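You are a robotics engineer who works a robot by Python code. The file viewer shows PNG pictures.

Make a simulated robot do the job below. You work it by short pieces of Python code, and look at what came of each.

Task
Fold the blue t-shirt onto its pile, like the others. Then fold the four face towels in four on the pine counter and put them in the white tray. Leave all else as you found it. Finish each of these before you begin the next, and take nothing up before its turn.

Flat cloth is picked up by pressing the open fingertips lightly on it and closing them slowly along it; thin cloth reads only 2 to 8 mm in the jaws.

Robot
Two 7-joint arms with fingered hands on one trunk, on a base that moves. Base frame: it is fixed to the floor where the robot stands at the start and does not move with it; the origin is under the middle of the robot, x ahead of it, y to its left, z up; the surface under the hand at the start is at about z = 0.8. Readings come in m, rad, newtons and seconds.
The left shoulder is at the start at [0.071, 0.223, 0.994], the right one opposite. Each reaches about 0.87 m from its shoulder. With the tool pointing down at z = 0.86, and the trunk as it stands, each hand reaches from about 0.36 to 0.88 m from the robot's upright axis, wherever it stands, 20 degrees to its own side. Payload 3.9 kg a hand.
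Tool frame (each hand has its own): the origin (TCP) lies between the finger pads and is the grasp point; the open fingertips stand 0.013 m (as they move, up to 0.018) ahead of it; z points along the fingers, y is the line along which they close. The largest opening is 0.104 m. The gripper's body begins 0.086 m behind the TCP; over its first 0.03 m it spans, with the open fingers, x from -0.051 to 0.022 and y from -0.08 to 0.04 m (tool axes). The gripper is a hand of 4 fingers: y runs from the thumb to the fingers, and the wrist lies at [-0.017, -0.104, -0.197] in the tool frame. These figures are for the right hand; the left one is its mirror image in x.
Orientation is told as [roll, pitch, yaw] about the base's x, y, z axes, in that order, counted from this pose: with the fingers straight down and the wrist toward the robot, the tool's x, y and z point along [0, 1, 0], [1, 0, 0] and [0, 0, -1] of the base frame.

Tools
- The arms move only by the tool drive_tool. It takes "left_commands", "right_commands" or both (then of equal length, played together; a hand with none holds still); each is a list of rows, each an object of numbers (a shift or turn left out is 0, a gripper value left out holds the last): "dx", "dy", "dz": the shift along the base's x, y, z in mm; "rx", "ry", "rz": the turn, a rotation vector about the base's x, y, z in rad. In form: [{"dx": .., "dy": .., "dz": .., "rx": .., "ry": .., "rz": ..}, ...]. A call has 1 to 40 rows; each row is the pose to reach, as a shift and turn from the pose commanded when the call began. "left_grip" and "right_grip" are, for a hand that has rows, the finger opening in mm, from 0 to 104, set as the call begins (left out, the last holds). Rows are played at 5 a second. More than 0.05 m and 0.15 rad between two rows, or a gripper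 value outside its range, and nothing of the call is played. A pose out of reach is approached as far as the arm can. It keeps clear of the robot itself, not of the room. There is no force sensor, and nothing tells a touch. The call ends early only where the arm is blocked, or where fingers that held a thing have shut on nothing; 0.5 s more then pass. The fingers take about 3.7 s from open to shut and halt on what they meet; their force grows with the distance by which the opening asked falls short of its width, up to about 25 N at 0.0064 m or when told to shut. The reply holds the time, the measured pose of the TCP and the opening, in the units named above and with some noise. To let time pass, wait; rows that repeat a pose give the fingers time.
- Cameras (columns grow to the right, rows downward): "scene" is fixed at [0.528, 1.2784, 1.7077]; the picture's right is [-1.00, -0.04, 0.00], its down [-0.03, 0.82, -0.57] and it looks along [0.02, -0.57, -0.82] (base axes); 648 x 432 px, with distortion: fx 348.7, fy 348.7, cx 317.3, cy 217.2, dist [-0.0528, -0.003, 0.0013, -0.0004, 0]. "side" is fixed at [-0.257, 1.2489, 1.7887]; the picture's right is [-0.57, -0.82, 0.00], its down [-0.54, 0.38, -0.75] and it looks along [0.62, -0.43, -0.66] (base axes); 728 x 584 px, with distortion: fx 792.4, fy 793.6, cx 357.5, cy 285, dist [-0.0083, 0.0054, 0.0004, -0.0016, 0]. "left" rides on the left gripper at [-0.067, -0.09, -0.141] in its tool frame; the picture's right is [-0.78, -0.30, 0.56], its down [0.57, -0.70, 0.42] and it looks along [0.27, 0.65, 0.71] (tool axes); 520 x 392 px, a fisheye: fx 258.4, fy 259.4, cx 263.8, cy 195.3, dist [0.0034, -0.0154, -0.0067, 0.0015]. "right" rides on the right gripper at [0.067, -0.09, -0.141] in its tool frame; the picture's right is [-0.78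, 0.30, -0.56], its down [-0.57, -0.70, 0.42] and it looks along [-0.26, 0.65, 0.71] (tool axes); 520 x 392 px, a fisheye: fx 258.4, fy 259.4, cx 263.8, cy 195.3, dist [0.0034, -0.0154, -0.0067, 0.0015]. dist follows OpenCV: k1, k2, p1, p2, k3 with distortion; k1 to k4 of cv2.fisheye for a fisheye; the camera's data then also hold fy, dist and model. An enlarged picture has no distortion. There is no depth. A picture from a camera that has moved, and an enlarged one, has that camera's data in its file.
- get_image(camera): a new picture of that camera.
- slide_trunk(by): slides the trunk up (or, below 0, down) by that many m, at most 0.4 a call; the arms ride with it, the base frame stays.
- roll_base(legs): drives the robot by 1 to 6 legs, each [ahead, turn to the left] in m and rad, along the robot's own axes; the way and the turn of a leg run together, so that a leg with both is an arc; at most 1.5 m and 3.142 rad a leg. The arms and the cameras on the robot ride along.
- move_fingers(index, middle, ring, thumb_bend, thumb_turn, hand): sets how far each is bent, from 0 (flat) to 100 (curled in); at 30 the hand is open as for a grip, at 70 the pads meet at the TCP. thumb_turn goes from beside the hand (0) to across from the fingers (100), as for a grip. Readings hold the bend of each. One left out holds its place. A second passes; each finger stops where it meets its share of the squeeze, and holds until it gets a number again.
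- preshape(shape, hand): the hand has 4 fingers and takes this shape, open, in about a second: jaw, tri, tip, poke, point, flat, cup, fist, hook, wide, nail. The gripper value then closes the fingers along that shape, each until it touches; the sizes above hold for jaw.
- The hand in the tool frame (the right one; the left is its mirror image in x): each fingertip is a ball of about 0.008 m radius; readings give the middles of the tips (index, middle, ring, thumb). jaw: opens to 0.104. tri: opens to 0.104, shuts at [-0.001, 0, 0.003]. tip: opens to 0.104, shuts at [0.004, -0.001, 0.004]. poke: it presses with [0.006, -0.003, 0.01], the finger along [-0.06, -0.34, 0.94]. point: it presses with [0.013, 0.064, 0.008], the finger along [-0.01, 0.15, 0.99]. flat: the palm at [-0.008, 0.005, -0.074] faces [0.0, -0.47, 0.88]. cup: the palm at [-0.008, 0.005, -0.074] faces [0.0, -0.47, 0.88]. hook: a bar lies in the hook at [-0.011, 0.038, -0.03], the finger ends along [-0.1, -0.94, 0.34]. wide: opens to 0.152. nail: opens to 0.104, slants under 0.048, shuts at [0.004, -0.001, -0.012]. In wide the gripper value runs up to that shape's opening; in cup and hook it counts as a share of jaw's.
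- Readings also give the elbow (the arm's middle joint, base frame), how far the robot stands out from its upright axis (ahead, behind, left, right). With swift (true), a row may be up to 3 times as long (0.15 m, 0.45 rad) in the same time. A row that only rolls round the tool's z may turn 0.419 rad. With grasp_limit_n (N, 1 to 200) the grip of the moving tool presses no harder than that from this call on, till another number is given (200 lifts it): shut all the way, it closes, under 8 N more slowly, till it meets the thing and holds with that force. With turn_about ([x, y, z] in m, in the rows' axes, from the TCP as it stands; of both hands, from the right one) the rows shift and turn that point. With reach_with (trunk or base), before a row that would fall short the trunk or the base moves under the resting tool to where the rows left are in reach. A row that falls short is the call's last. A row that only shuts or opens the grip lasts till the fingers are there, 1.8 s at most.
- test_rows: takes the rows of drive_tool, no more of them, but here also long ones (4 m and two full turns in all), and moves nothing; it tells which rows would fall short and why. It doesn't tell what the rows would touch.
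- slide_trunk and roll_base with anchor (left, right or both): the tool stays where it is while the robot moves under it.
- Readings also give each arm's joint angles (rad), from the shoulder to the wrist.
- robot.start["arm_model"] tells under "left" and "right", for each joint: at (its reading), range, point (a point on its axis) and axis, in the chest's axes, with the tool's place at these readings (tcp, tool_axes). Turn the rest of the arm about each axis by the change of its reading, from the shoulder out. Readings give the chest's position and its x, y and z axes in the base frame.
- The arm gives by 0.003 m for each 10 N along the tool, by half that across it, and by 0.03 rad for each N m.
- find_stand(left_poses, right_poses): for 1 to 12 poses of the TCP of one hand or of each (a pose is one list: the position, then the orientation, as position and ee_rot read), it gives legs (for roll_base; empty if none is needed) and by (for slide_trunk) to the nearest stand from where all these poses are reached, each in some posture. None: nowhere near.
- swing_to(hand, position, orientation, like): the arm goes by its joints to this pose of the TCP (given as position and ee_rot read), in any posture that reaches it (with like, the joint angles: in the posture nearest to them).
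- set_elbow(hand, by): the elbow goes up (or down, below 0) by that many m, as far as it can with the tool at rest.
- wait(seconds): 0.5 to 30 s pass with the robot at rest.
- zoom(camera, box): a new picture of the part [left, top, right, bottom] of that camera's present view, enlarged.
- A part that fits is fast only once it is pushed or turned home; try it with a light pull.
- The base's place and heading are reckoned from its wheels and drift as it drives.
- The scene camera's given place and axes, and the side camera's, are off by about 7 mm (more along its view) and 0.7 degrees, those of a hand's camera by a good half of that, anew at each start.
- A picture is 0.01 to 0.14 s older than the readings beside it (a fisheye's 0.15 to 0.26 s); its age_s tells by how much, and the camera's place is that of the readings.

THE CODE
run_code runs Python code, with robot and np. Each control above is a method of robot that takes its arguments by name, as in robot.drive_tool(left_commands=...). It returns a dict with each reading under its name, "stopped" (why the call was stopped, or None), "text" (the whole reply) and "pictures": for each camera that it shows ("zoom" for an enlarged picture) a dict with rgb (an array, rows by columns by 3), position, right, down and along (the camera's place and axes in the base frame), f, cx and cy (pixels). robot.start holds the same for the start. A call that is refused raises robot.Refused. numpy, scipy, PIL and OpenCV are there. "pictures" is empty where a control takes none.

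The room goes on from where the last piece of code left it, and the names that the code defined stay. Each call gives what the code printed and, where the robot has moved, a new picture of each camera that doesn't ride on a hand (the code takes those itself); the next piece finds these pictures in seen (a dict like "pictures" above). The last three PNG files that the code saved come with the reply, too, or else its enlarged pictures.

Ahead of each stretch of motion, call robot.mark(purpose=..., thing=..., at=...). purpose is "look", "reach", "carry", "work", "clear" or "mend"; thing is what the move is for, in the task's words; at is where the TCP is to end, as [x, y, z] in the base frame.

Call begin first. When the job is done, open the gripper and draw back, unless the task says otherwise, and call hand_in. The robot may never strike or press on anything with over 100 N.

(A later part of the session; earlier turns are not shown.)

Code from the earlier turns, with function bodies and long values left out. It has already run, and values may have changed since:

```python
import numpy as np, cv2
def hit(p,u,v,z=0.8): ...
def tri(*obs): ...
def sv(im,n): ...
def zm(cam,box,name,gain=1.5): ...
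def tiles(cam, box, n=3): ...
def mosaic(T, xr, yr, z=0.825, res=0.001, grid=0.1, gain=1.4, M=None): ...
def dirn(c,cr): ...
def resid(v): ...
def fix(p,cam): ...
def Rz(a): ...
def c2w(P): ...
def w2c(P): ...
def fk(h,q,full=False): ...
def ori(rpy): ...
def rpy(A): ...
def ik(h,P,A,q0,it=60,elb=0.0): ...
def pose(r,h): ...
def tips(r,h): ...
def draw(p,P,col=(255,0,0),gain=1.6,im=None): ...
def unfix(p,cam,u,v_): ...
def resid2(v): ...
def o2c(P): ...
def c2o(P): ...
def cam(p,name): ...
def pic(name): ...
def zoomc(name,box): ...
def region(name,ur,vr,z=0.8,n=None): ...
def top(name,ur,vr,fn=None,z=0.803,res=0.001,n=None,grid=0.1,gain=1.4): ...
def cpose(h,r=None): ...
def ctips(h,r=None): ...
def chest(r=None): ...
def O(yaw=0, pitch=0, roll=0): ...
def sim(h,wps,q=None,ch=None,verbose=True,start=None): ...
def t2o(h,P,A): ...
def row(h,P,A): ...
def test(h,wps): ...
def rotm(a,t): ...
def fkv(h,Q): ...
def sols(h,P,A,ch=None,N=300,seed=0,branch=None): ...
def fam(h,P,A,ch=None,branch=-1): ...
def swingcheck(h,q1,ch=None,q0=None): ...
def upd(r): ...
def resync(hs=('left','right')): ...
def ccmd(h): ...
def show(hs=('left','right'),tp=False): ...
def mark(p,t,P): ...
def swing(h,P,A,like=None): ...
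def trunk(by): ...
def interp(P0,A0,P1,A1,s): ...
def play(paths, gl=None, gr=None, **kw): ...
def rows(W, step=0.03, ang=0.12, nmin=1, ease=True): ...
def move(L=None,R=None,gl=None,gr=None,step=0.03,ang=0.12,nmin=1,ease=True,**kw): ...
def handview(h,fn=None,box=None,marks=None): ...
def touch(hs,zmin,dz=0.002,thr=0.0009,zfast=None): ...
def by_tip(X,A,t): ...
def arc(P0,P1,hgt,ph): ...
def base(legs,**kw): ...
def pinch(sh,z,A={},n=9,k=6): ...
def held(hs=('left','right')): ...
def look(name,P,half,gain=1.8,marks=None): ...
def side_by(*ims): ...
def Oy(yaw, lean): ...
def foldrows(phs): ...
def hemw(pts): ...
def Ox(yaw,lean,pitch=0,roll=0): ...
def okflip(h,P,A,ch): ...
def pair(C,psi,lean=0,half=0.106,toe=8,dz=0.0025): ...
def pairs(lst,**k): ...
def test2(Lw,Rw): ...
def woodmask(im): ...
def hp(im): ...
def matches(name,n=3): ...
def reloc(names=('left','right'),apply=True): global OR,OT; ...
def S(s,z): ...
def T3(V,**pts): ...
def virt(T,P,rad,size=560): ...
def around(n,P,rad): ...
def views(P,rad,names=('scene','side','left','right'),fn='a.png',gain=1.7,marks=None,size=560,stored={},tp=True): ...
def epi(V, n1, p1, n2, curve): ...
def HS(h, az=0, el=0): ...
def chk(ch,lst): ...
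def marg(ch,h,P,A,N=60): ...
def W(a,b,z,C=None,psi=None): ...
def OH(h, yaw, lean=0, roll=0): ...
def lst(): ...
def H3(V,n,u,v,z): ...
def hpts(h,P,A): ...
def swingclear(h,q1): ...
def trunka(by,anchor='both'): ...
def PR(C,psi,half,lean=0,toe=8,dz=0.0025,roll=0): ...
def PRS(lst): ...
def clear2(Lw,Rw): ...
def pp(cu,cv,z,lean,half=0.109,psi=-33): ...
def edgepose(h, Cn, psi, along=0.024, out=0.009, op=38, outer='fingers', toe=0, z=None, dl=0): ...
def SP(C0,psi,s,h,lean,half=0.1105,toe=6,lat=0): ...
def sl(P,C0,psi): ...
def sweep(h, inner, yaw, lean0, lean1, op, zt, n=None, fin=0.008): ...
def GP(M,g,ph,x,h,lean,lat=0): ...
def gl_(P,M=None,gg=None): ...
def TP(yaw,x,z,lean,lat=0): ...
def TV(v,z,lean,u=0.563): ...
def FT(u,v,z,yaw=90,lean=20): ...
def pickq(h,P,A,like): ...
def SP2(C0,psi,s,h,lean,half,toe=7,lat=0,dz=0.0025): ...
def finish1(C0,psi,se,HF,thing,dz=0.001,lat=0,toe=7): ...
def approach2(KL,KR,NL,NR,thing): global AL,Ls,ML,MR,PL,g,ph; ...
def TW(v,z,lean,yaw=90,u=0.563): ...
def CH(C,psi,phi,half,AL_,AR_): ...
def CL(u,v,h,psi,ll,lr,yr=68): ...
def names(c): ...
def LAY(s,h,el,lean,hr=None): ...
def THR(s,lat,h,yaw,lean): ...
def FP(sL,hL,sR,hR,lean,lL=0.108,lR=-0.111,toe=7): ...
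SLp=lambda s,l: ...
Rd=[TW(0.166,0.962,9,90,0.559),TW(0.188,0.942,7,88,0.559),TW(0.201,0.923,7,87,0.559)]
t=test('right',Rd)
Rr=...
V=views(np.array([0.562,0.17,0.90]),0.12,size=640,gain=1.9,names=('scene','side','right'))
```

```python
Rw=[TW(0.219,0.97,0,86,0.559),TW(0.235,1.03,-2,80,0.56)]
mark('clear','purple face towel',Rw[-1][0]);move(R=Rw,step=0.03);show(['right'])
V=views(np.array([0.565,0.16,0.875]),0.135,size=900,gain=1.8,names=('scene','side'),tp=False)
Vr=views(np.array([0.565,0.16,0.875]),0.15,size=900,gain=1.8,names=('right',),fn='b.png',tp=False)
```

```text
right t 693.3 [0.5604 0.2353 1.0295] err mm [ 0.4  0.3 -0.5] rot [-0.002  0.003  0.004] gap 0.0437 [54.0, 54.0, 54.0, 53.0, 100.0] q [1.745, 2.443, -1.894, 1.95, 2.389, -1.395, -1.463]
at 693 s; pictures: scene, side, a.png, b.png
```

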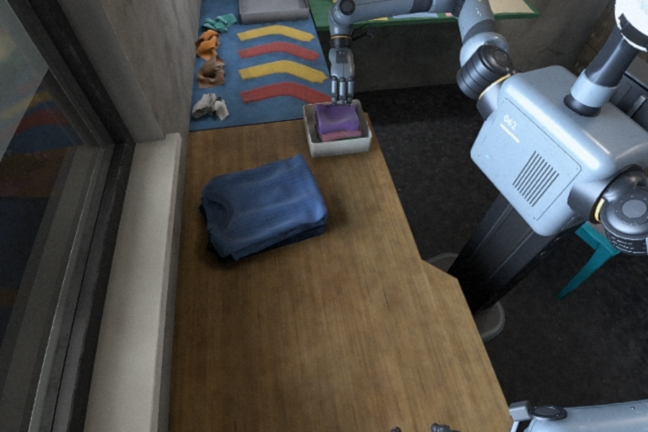

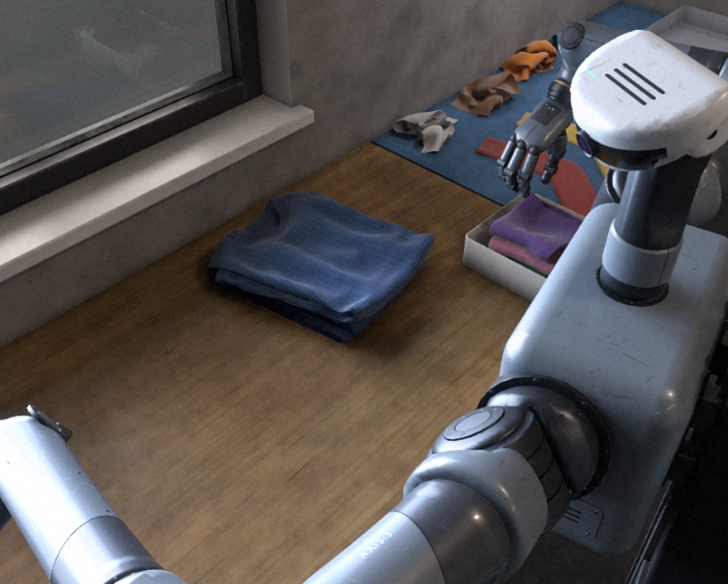

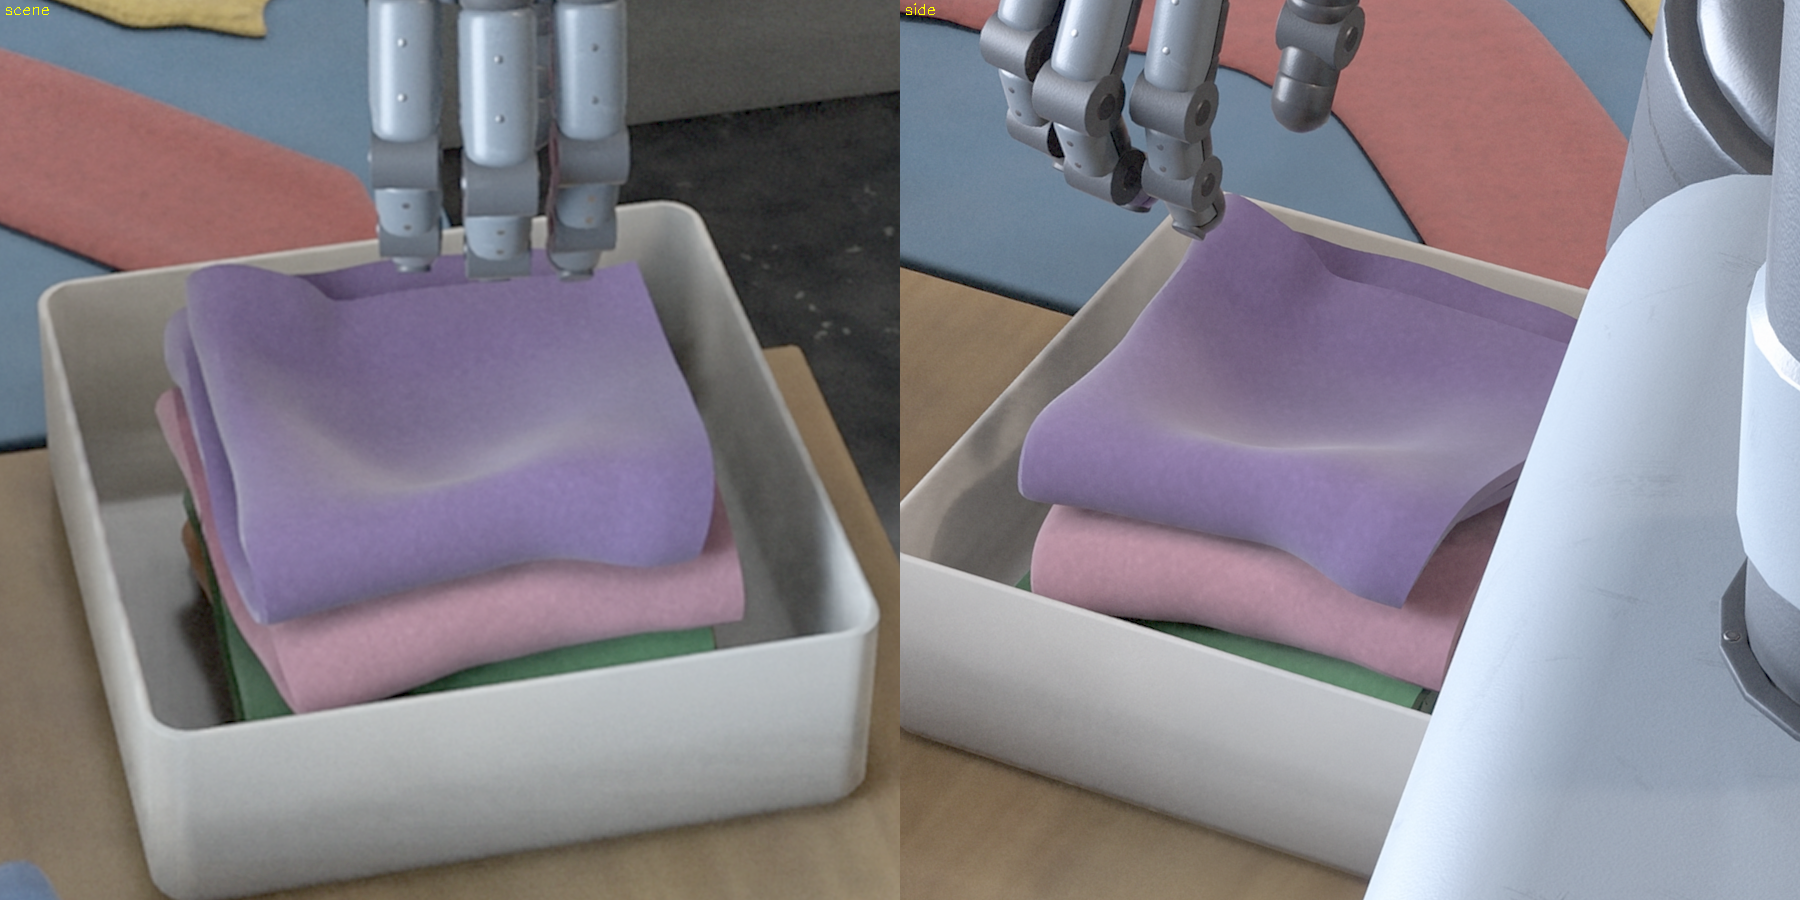

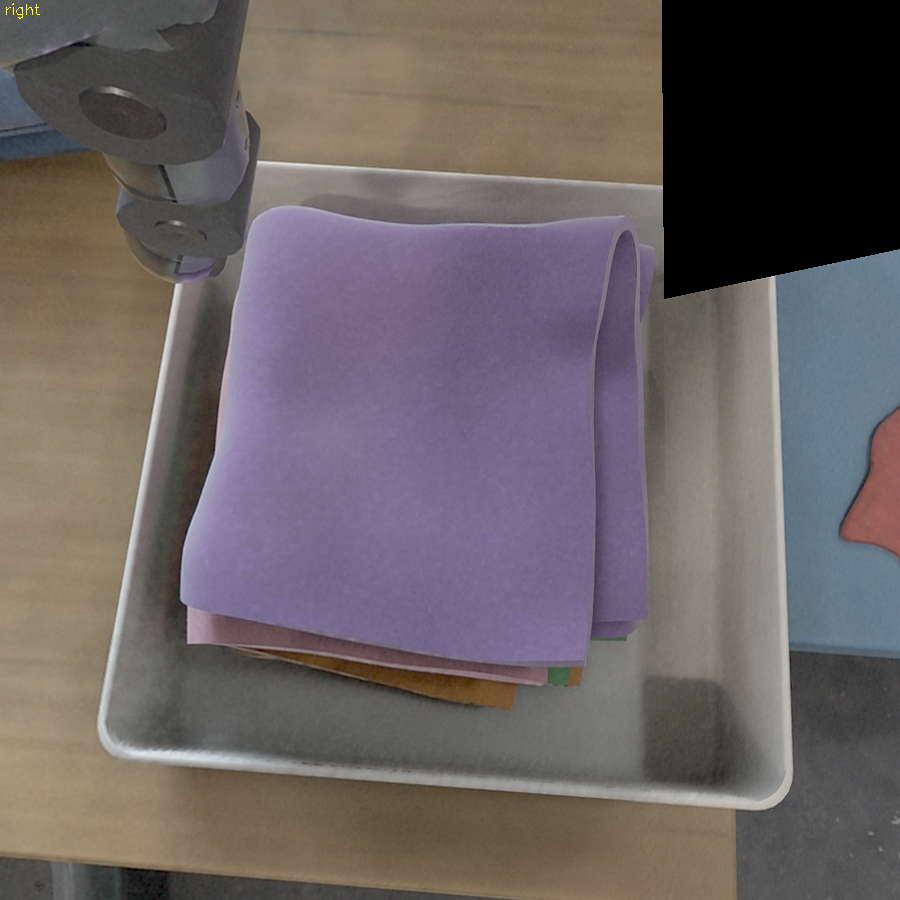

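```python
VV={**V,**Vr}
print('spine near');T3(VV,scene=(698,556),side=(1402,606),right=(182,600))
print('spine far');T3(VV,scene=(258,622),side=(1022,495))
print('loop top');T3(VV,scene=(215,266),side=(1235,195),right=(622,216))
print('free near top');T3(VV,scene=(638,265),right=(586,664))
print('tray near right');T3(VV,scene=(690,207),right=(783,798))
print('tray near left');T3(VV,scene=(875,622),right=(104,745))
print('centre top');epi(VV,'scene',(440,410),'right',[(380,440),(420,440),(460,440)])
print(robot.start.keys());print(robot.start['pictures'].keys())
a=np.hstack([robot.start['pictures']['scene']['rgb'],robot.get_image(camera='scene')['pictures']['scene']['rgb']]);sv(cv2.resize(a,None,fx=1.45,fy=1.45,interpolation=cv2.INTER_CUBIC),'a.png')
a=np.hstack([robot.start['pictures']['side']['rgb'],robot.get_image(camera='side')['pictures']['side']['rgb']]);sv(cv2.resize(a,None,fx=1.3,fy=1.3,interpolation=cv2.INTER_CUBIC),'b.png')
```

```text
spine near
[0.5088 0.2369 0.8881] res mm [0.6 1.4 1.9]
spine far
[0.6369 0.2317 0.8826] res mm [0.3 0.3]
loop top
[0.6276 0.1136 0.9211] res mm [1.2 0.4 1.6]
free near top
[0.4965 0.116  0.9006] res mm [0.5 0.5]
tray near right
[0.463  0.0517 0.8708] res mm [2. 2.]
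tray near left
[0.4625 0.2581 0.8716] res mm [0.6 0.6]
centre top
(440, 410) [0.566  0.1563 0.8871] res 1.2 [460. 440.]
dict_keys(['stopped', 'text', 't', 'left_position', 'left_ee_rot', 'left_finger_gap', 'left_shape', 'left_bend', 'left_fingertips', 'left_joint angles', 'left_elbow', 'right_position', 'right_ee_rot', 'right_finger_gap', 'right_shape', 'right_bend', 'right_fingertips', 'right_joint angles', 'right_elbow', 'trunk travel left (down, up)', 'robot x, y, heading', 'stands out', 'chest position', 'chest axes', 'pictures', 'arm_model'])
dict_keys(['scene', 'right', 'left', 'side'])
at 693 s; pictures: a.png, b.png
```

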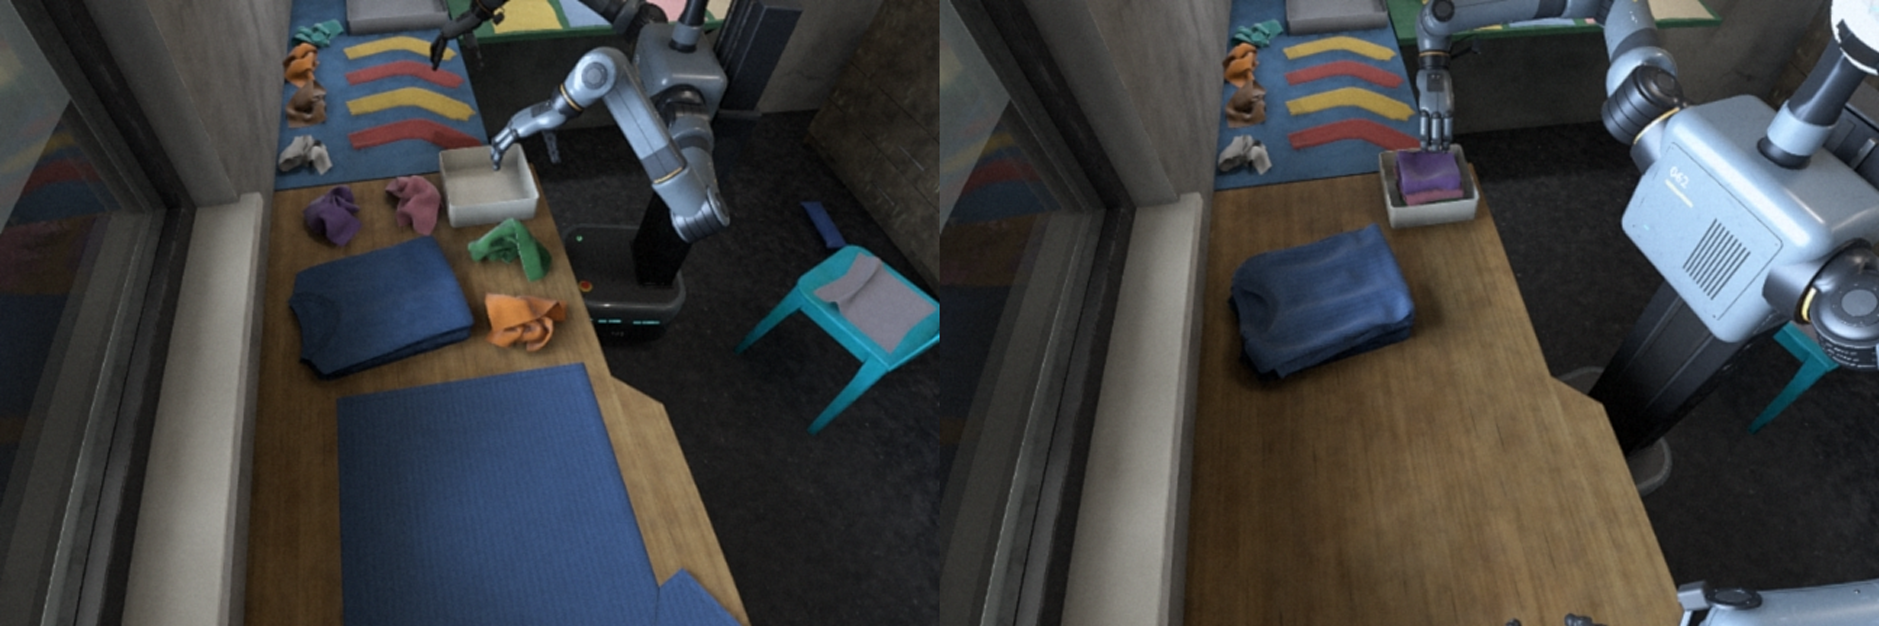

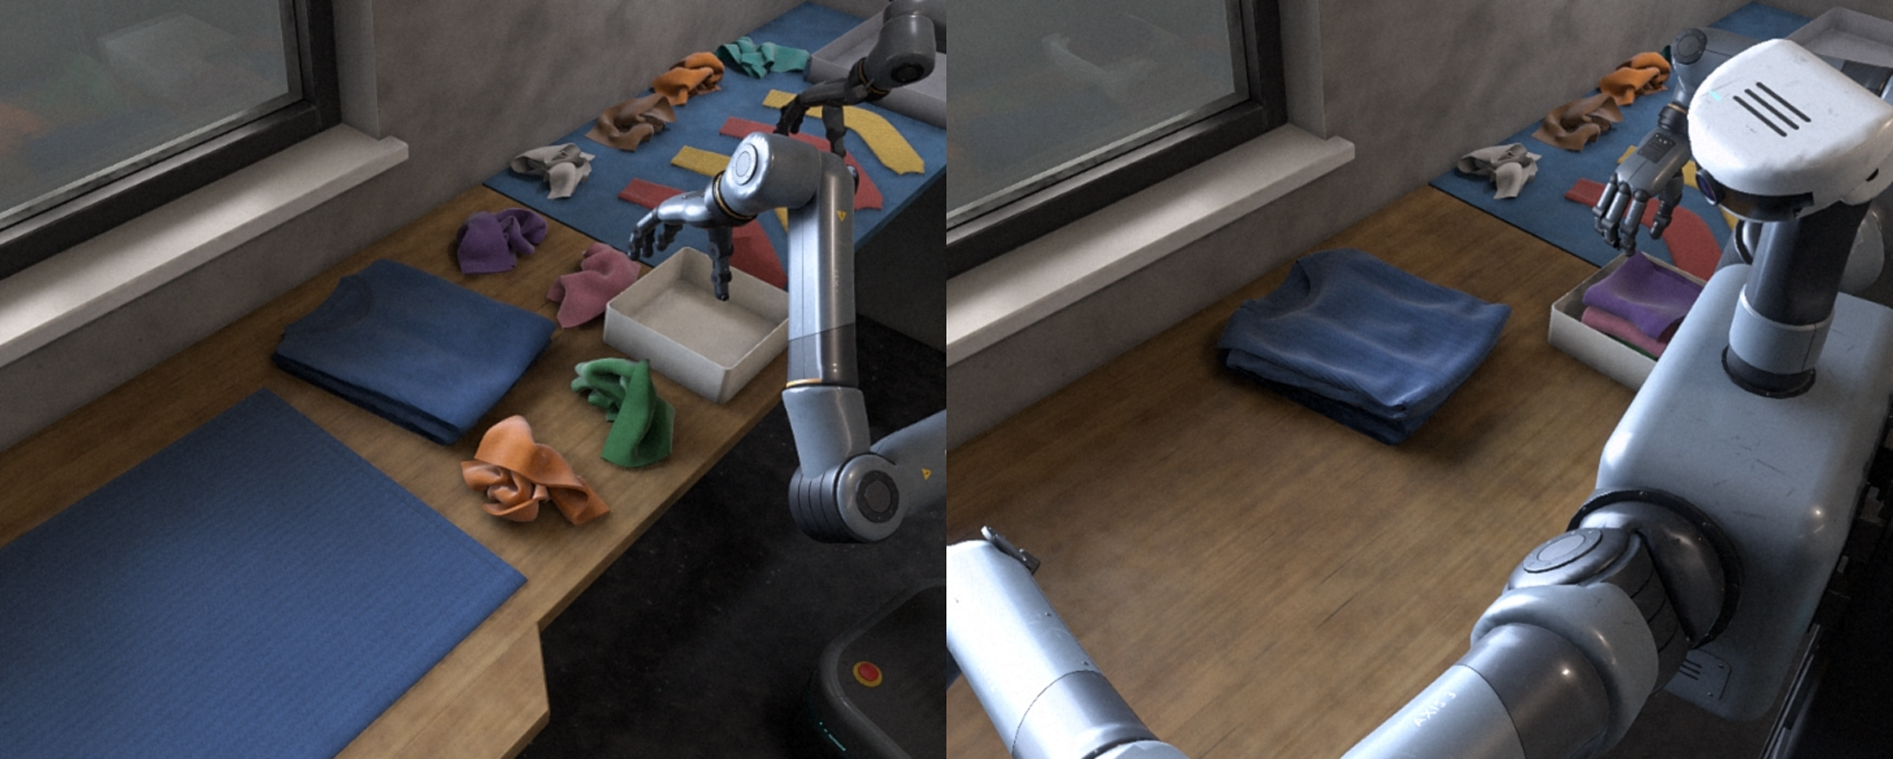

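```python
Rw=[((0.552,0.27,1.075),Oy(66,-6)),((0.535,0.32,1.11),Oy(48,-12))]
t=test('right',Rw)
if 'every row' in t['text']:
    mark('clear','white tray',Rw[-1][0]);move(R=Rw,gr=75,step=0.025,ang=0.12);show()
    V=views(np.array([0.565,0.16,0.875]),0.135,size=800,gain=1.8,names=('scene','side'),tp=False)
    V2=views(np.array([0.85,0.47,0.85]),0.25,size=800,gain=1.8,names=('scene','side'),tp=False,fn='b.png')
```

```text
right right hand would fall short: row 2 (row 2: joint 2, 5 at its end (1 is at the shoulder); short by 0.062 m and 0.332 rad; another posture of the arm reaches the last pose; with reach_with the robot looks for a place from which the rows are in reach)
right fingertips at the last pose, as now bent (base frame): [[0.507, 0.463, 1.112], [0.524, 0.453, 1.113], [0.542, 0.442, 1.116], [0.486, 0.408, 1.1]]
at 693 s; pictures: scene, side
```

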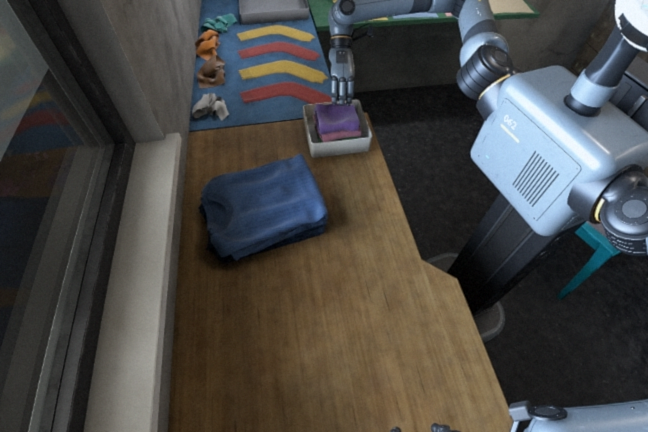

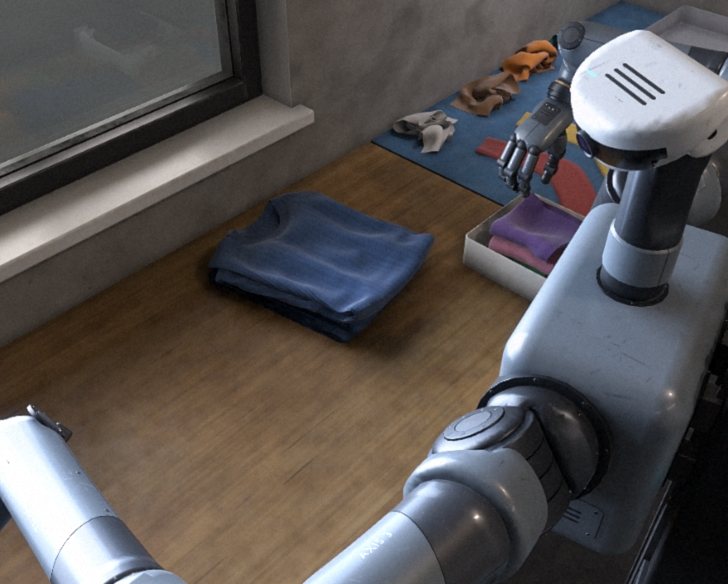

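```python
for Rw in ([((0.572,0.28,1.08),Oy(78,3)),((0.585,0.35,1.115),Oy(76,6))],[((0.58,0.28,1.08),Oy(82,6)),((0.61,0.34,1.11),Oy(84,12))]):
    t=test('right',Rw)
    if 'every row' in t['text']:
        mark('clear','white tray',Rw[-1][0]);move(R=Rw,gr=75,step=0.025,ang=0.12);show()
        V=views(np.array([0.565,0.16,0.875]),0.135,size=800,gain=1.8,names=('scene','side'),tp=False)
        V2=views(np.array([0.85,0.47,0.85]),0.25,size=800,gain=1.8,names=('scene','side'),tp=False,fn='b.png')
        break
```

```text
right every row is in reach
right fingertips at the last pose, as now bent (base frame): [[0.536, 0.504, 1.108], [0.556, 0.503, 1.109], [0.577, 0.503, 1.112], [0.543, 0.445, 1.115]]
left t 695.0 [0.6196 1.1306 1.0249] err mm [-0.4  0.6 -0.1] rot [0.    0.004 0.006] gap 0.0483 [51.0, 51.0, 51.0, 53.0, 100.0] q [0.878, 1.791, -1.011, 1.885, 2.162, -0.668, 0.08]
right t 695.0 [0.585  0.3511 1.1149] err mm [ 0.   1.1 -0.1] rot [-0.001 -0.002  0.001] gap 0.073 [42.0, 41.0, 41.0, 42.0, 99.0] q [1.735, 2.372, -1.552, 2.258, 2.328, -1.335, -0.901]
at 695 s; pictures: scene, side, a.png, b.png
```

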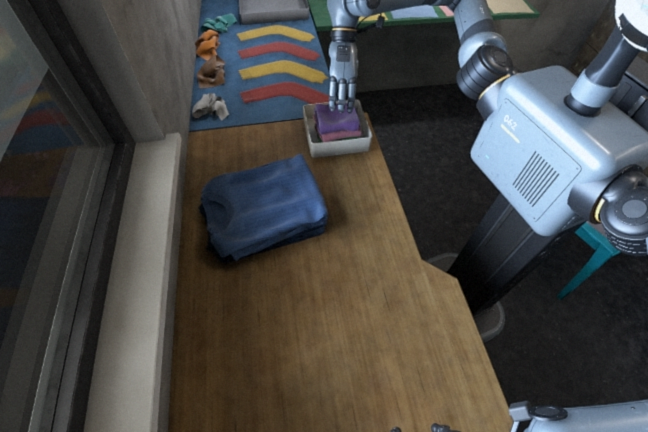

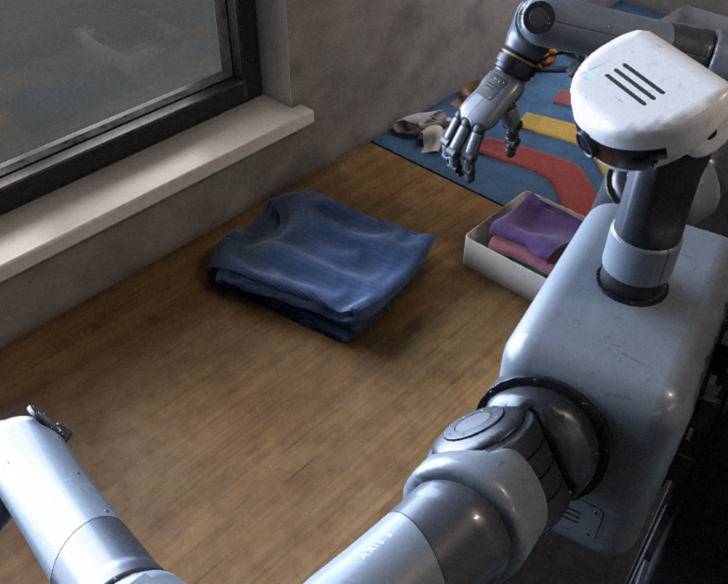

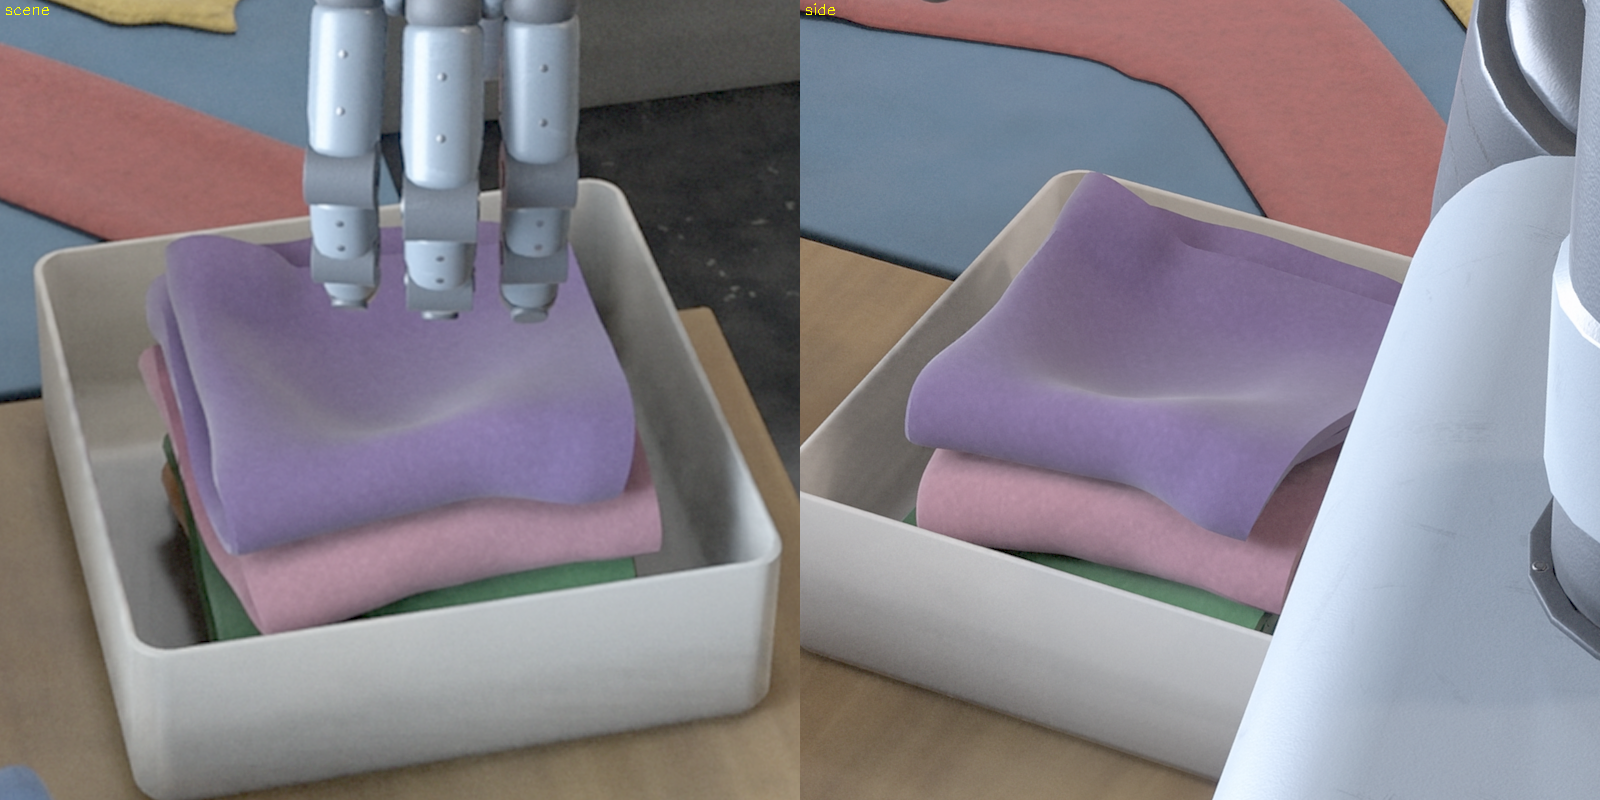

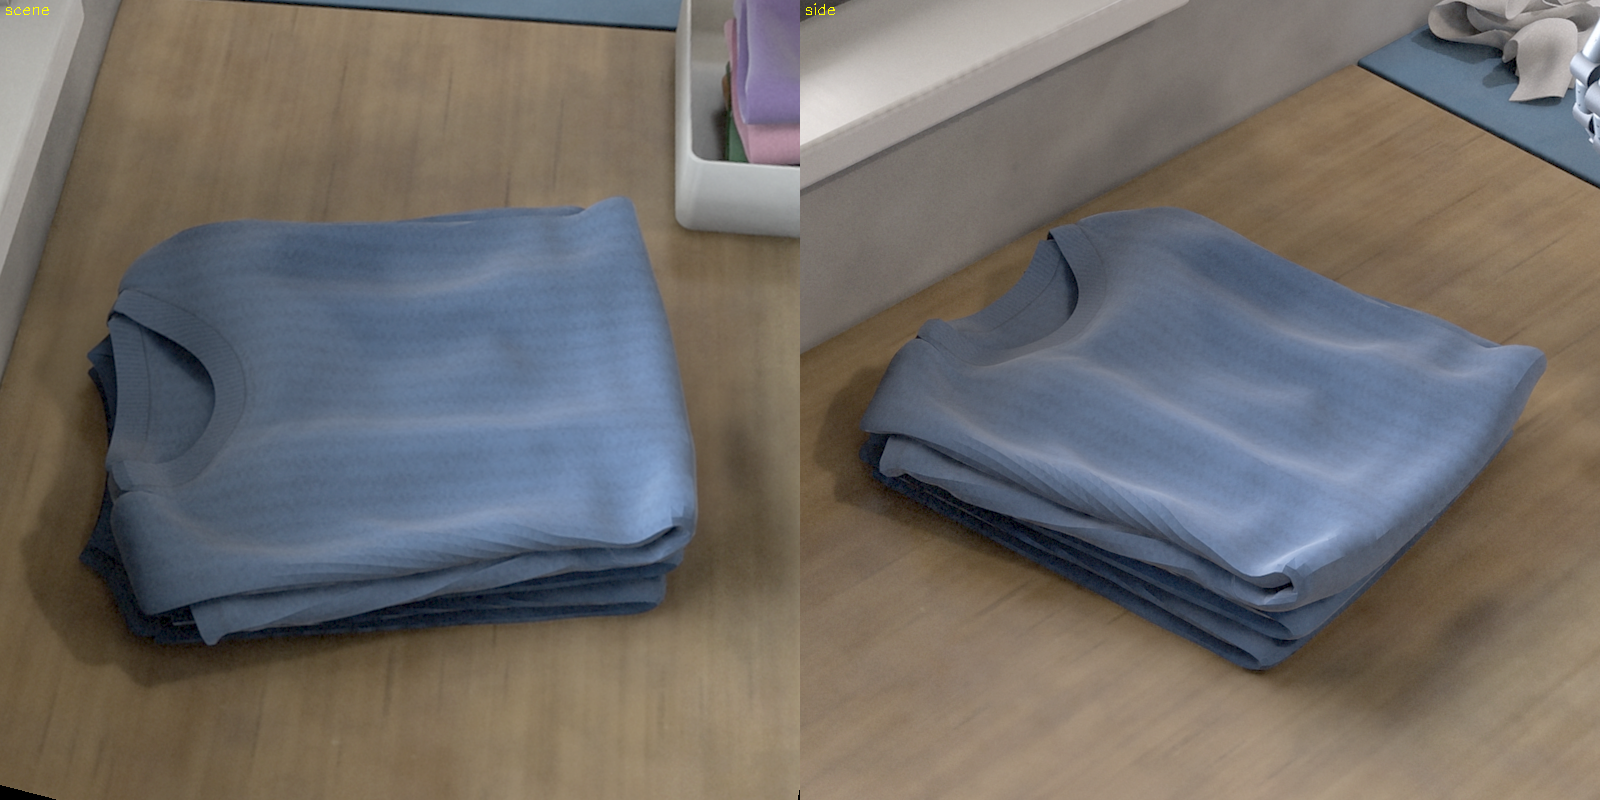

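Request:
hand_in()

```text
Handed in.
```

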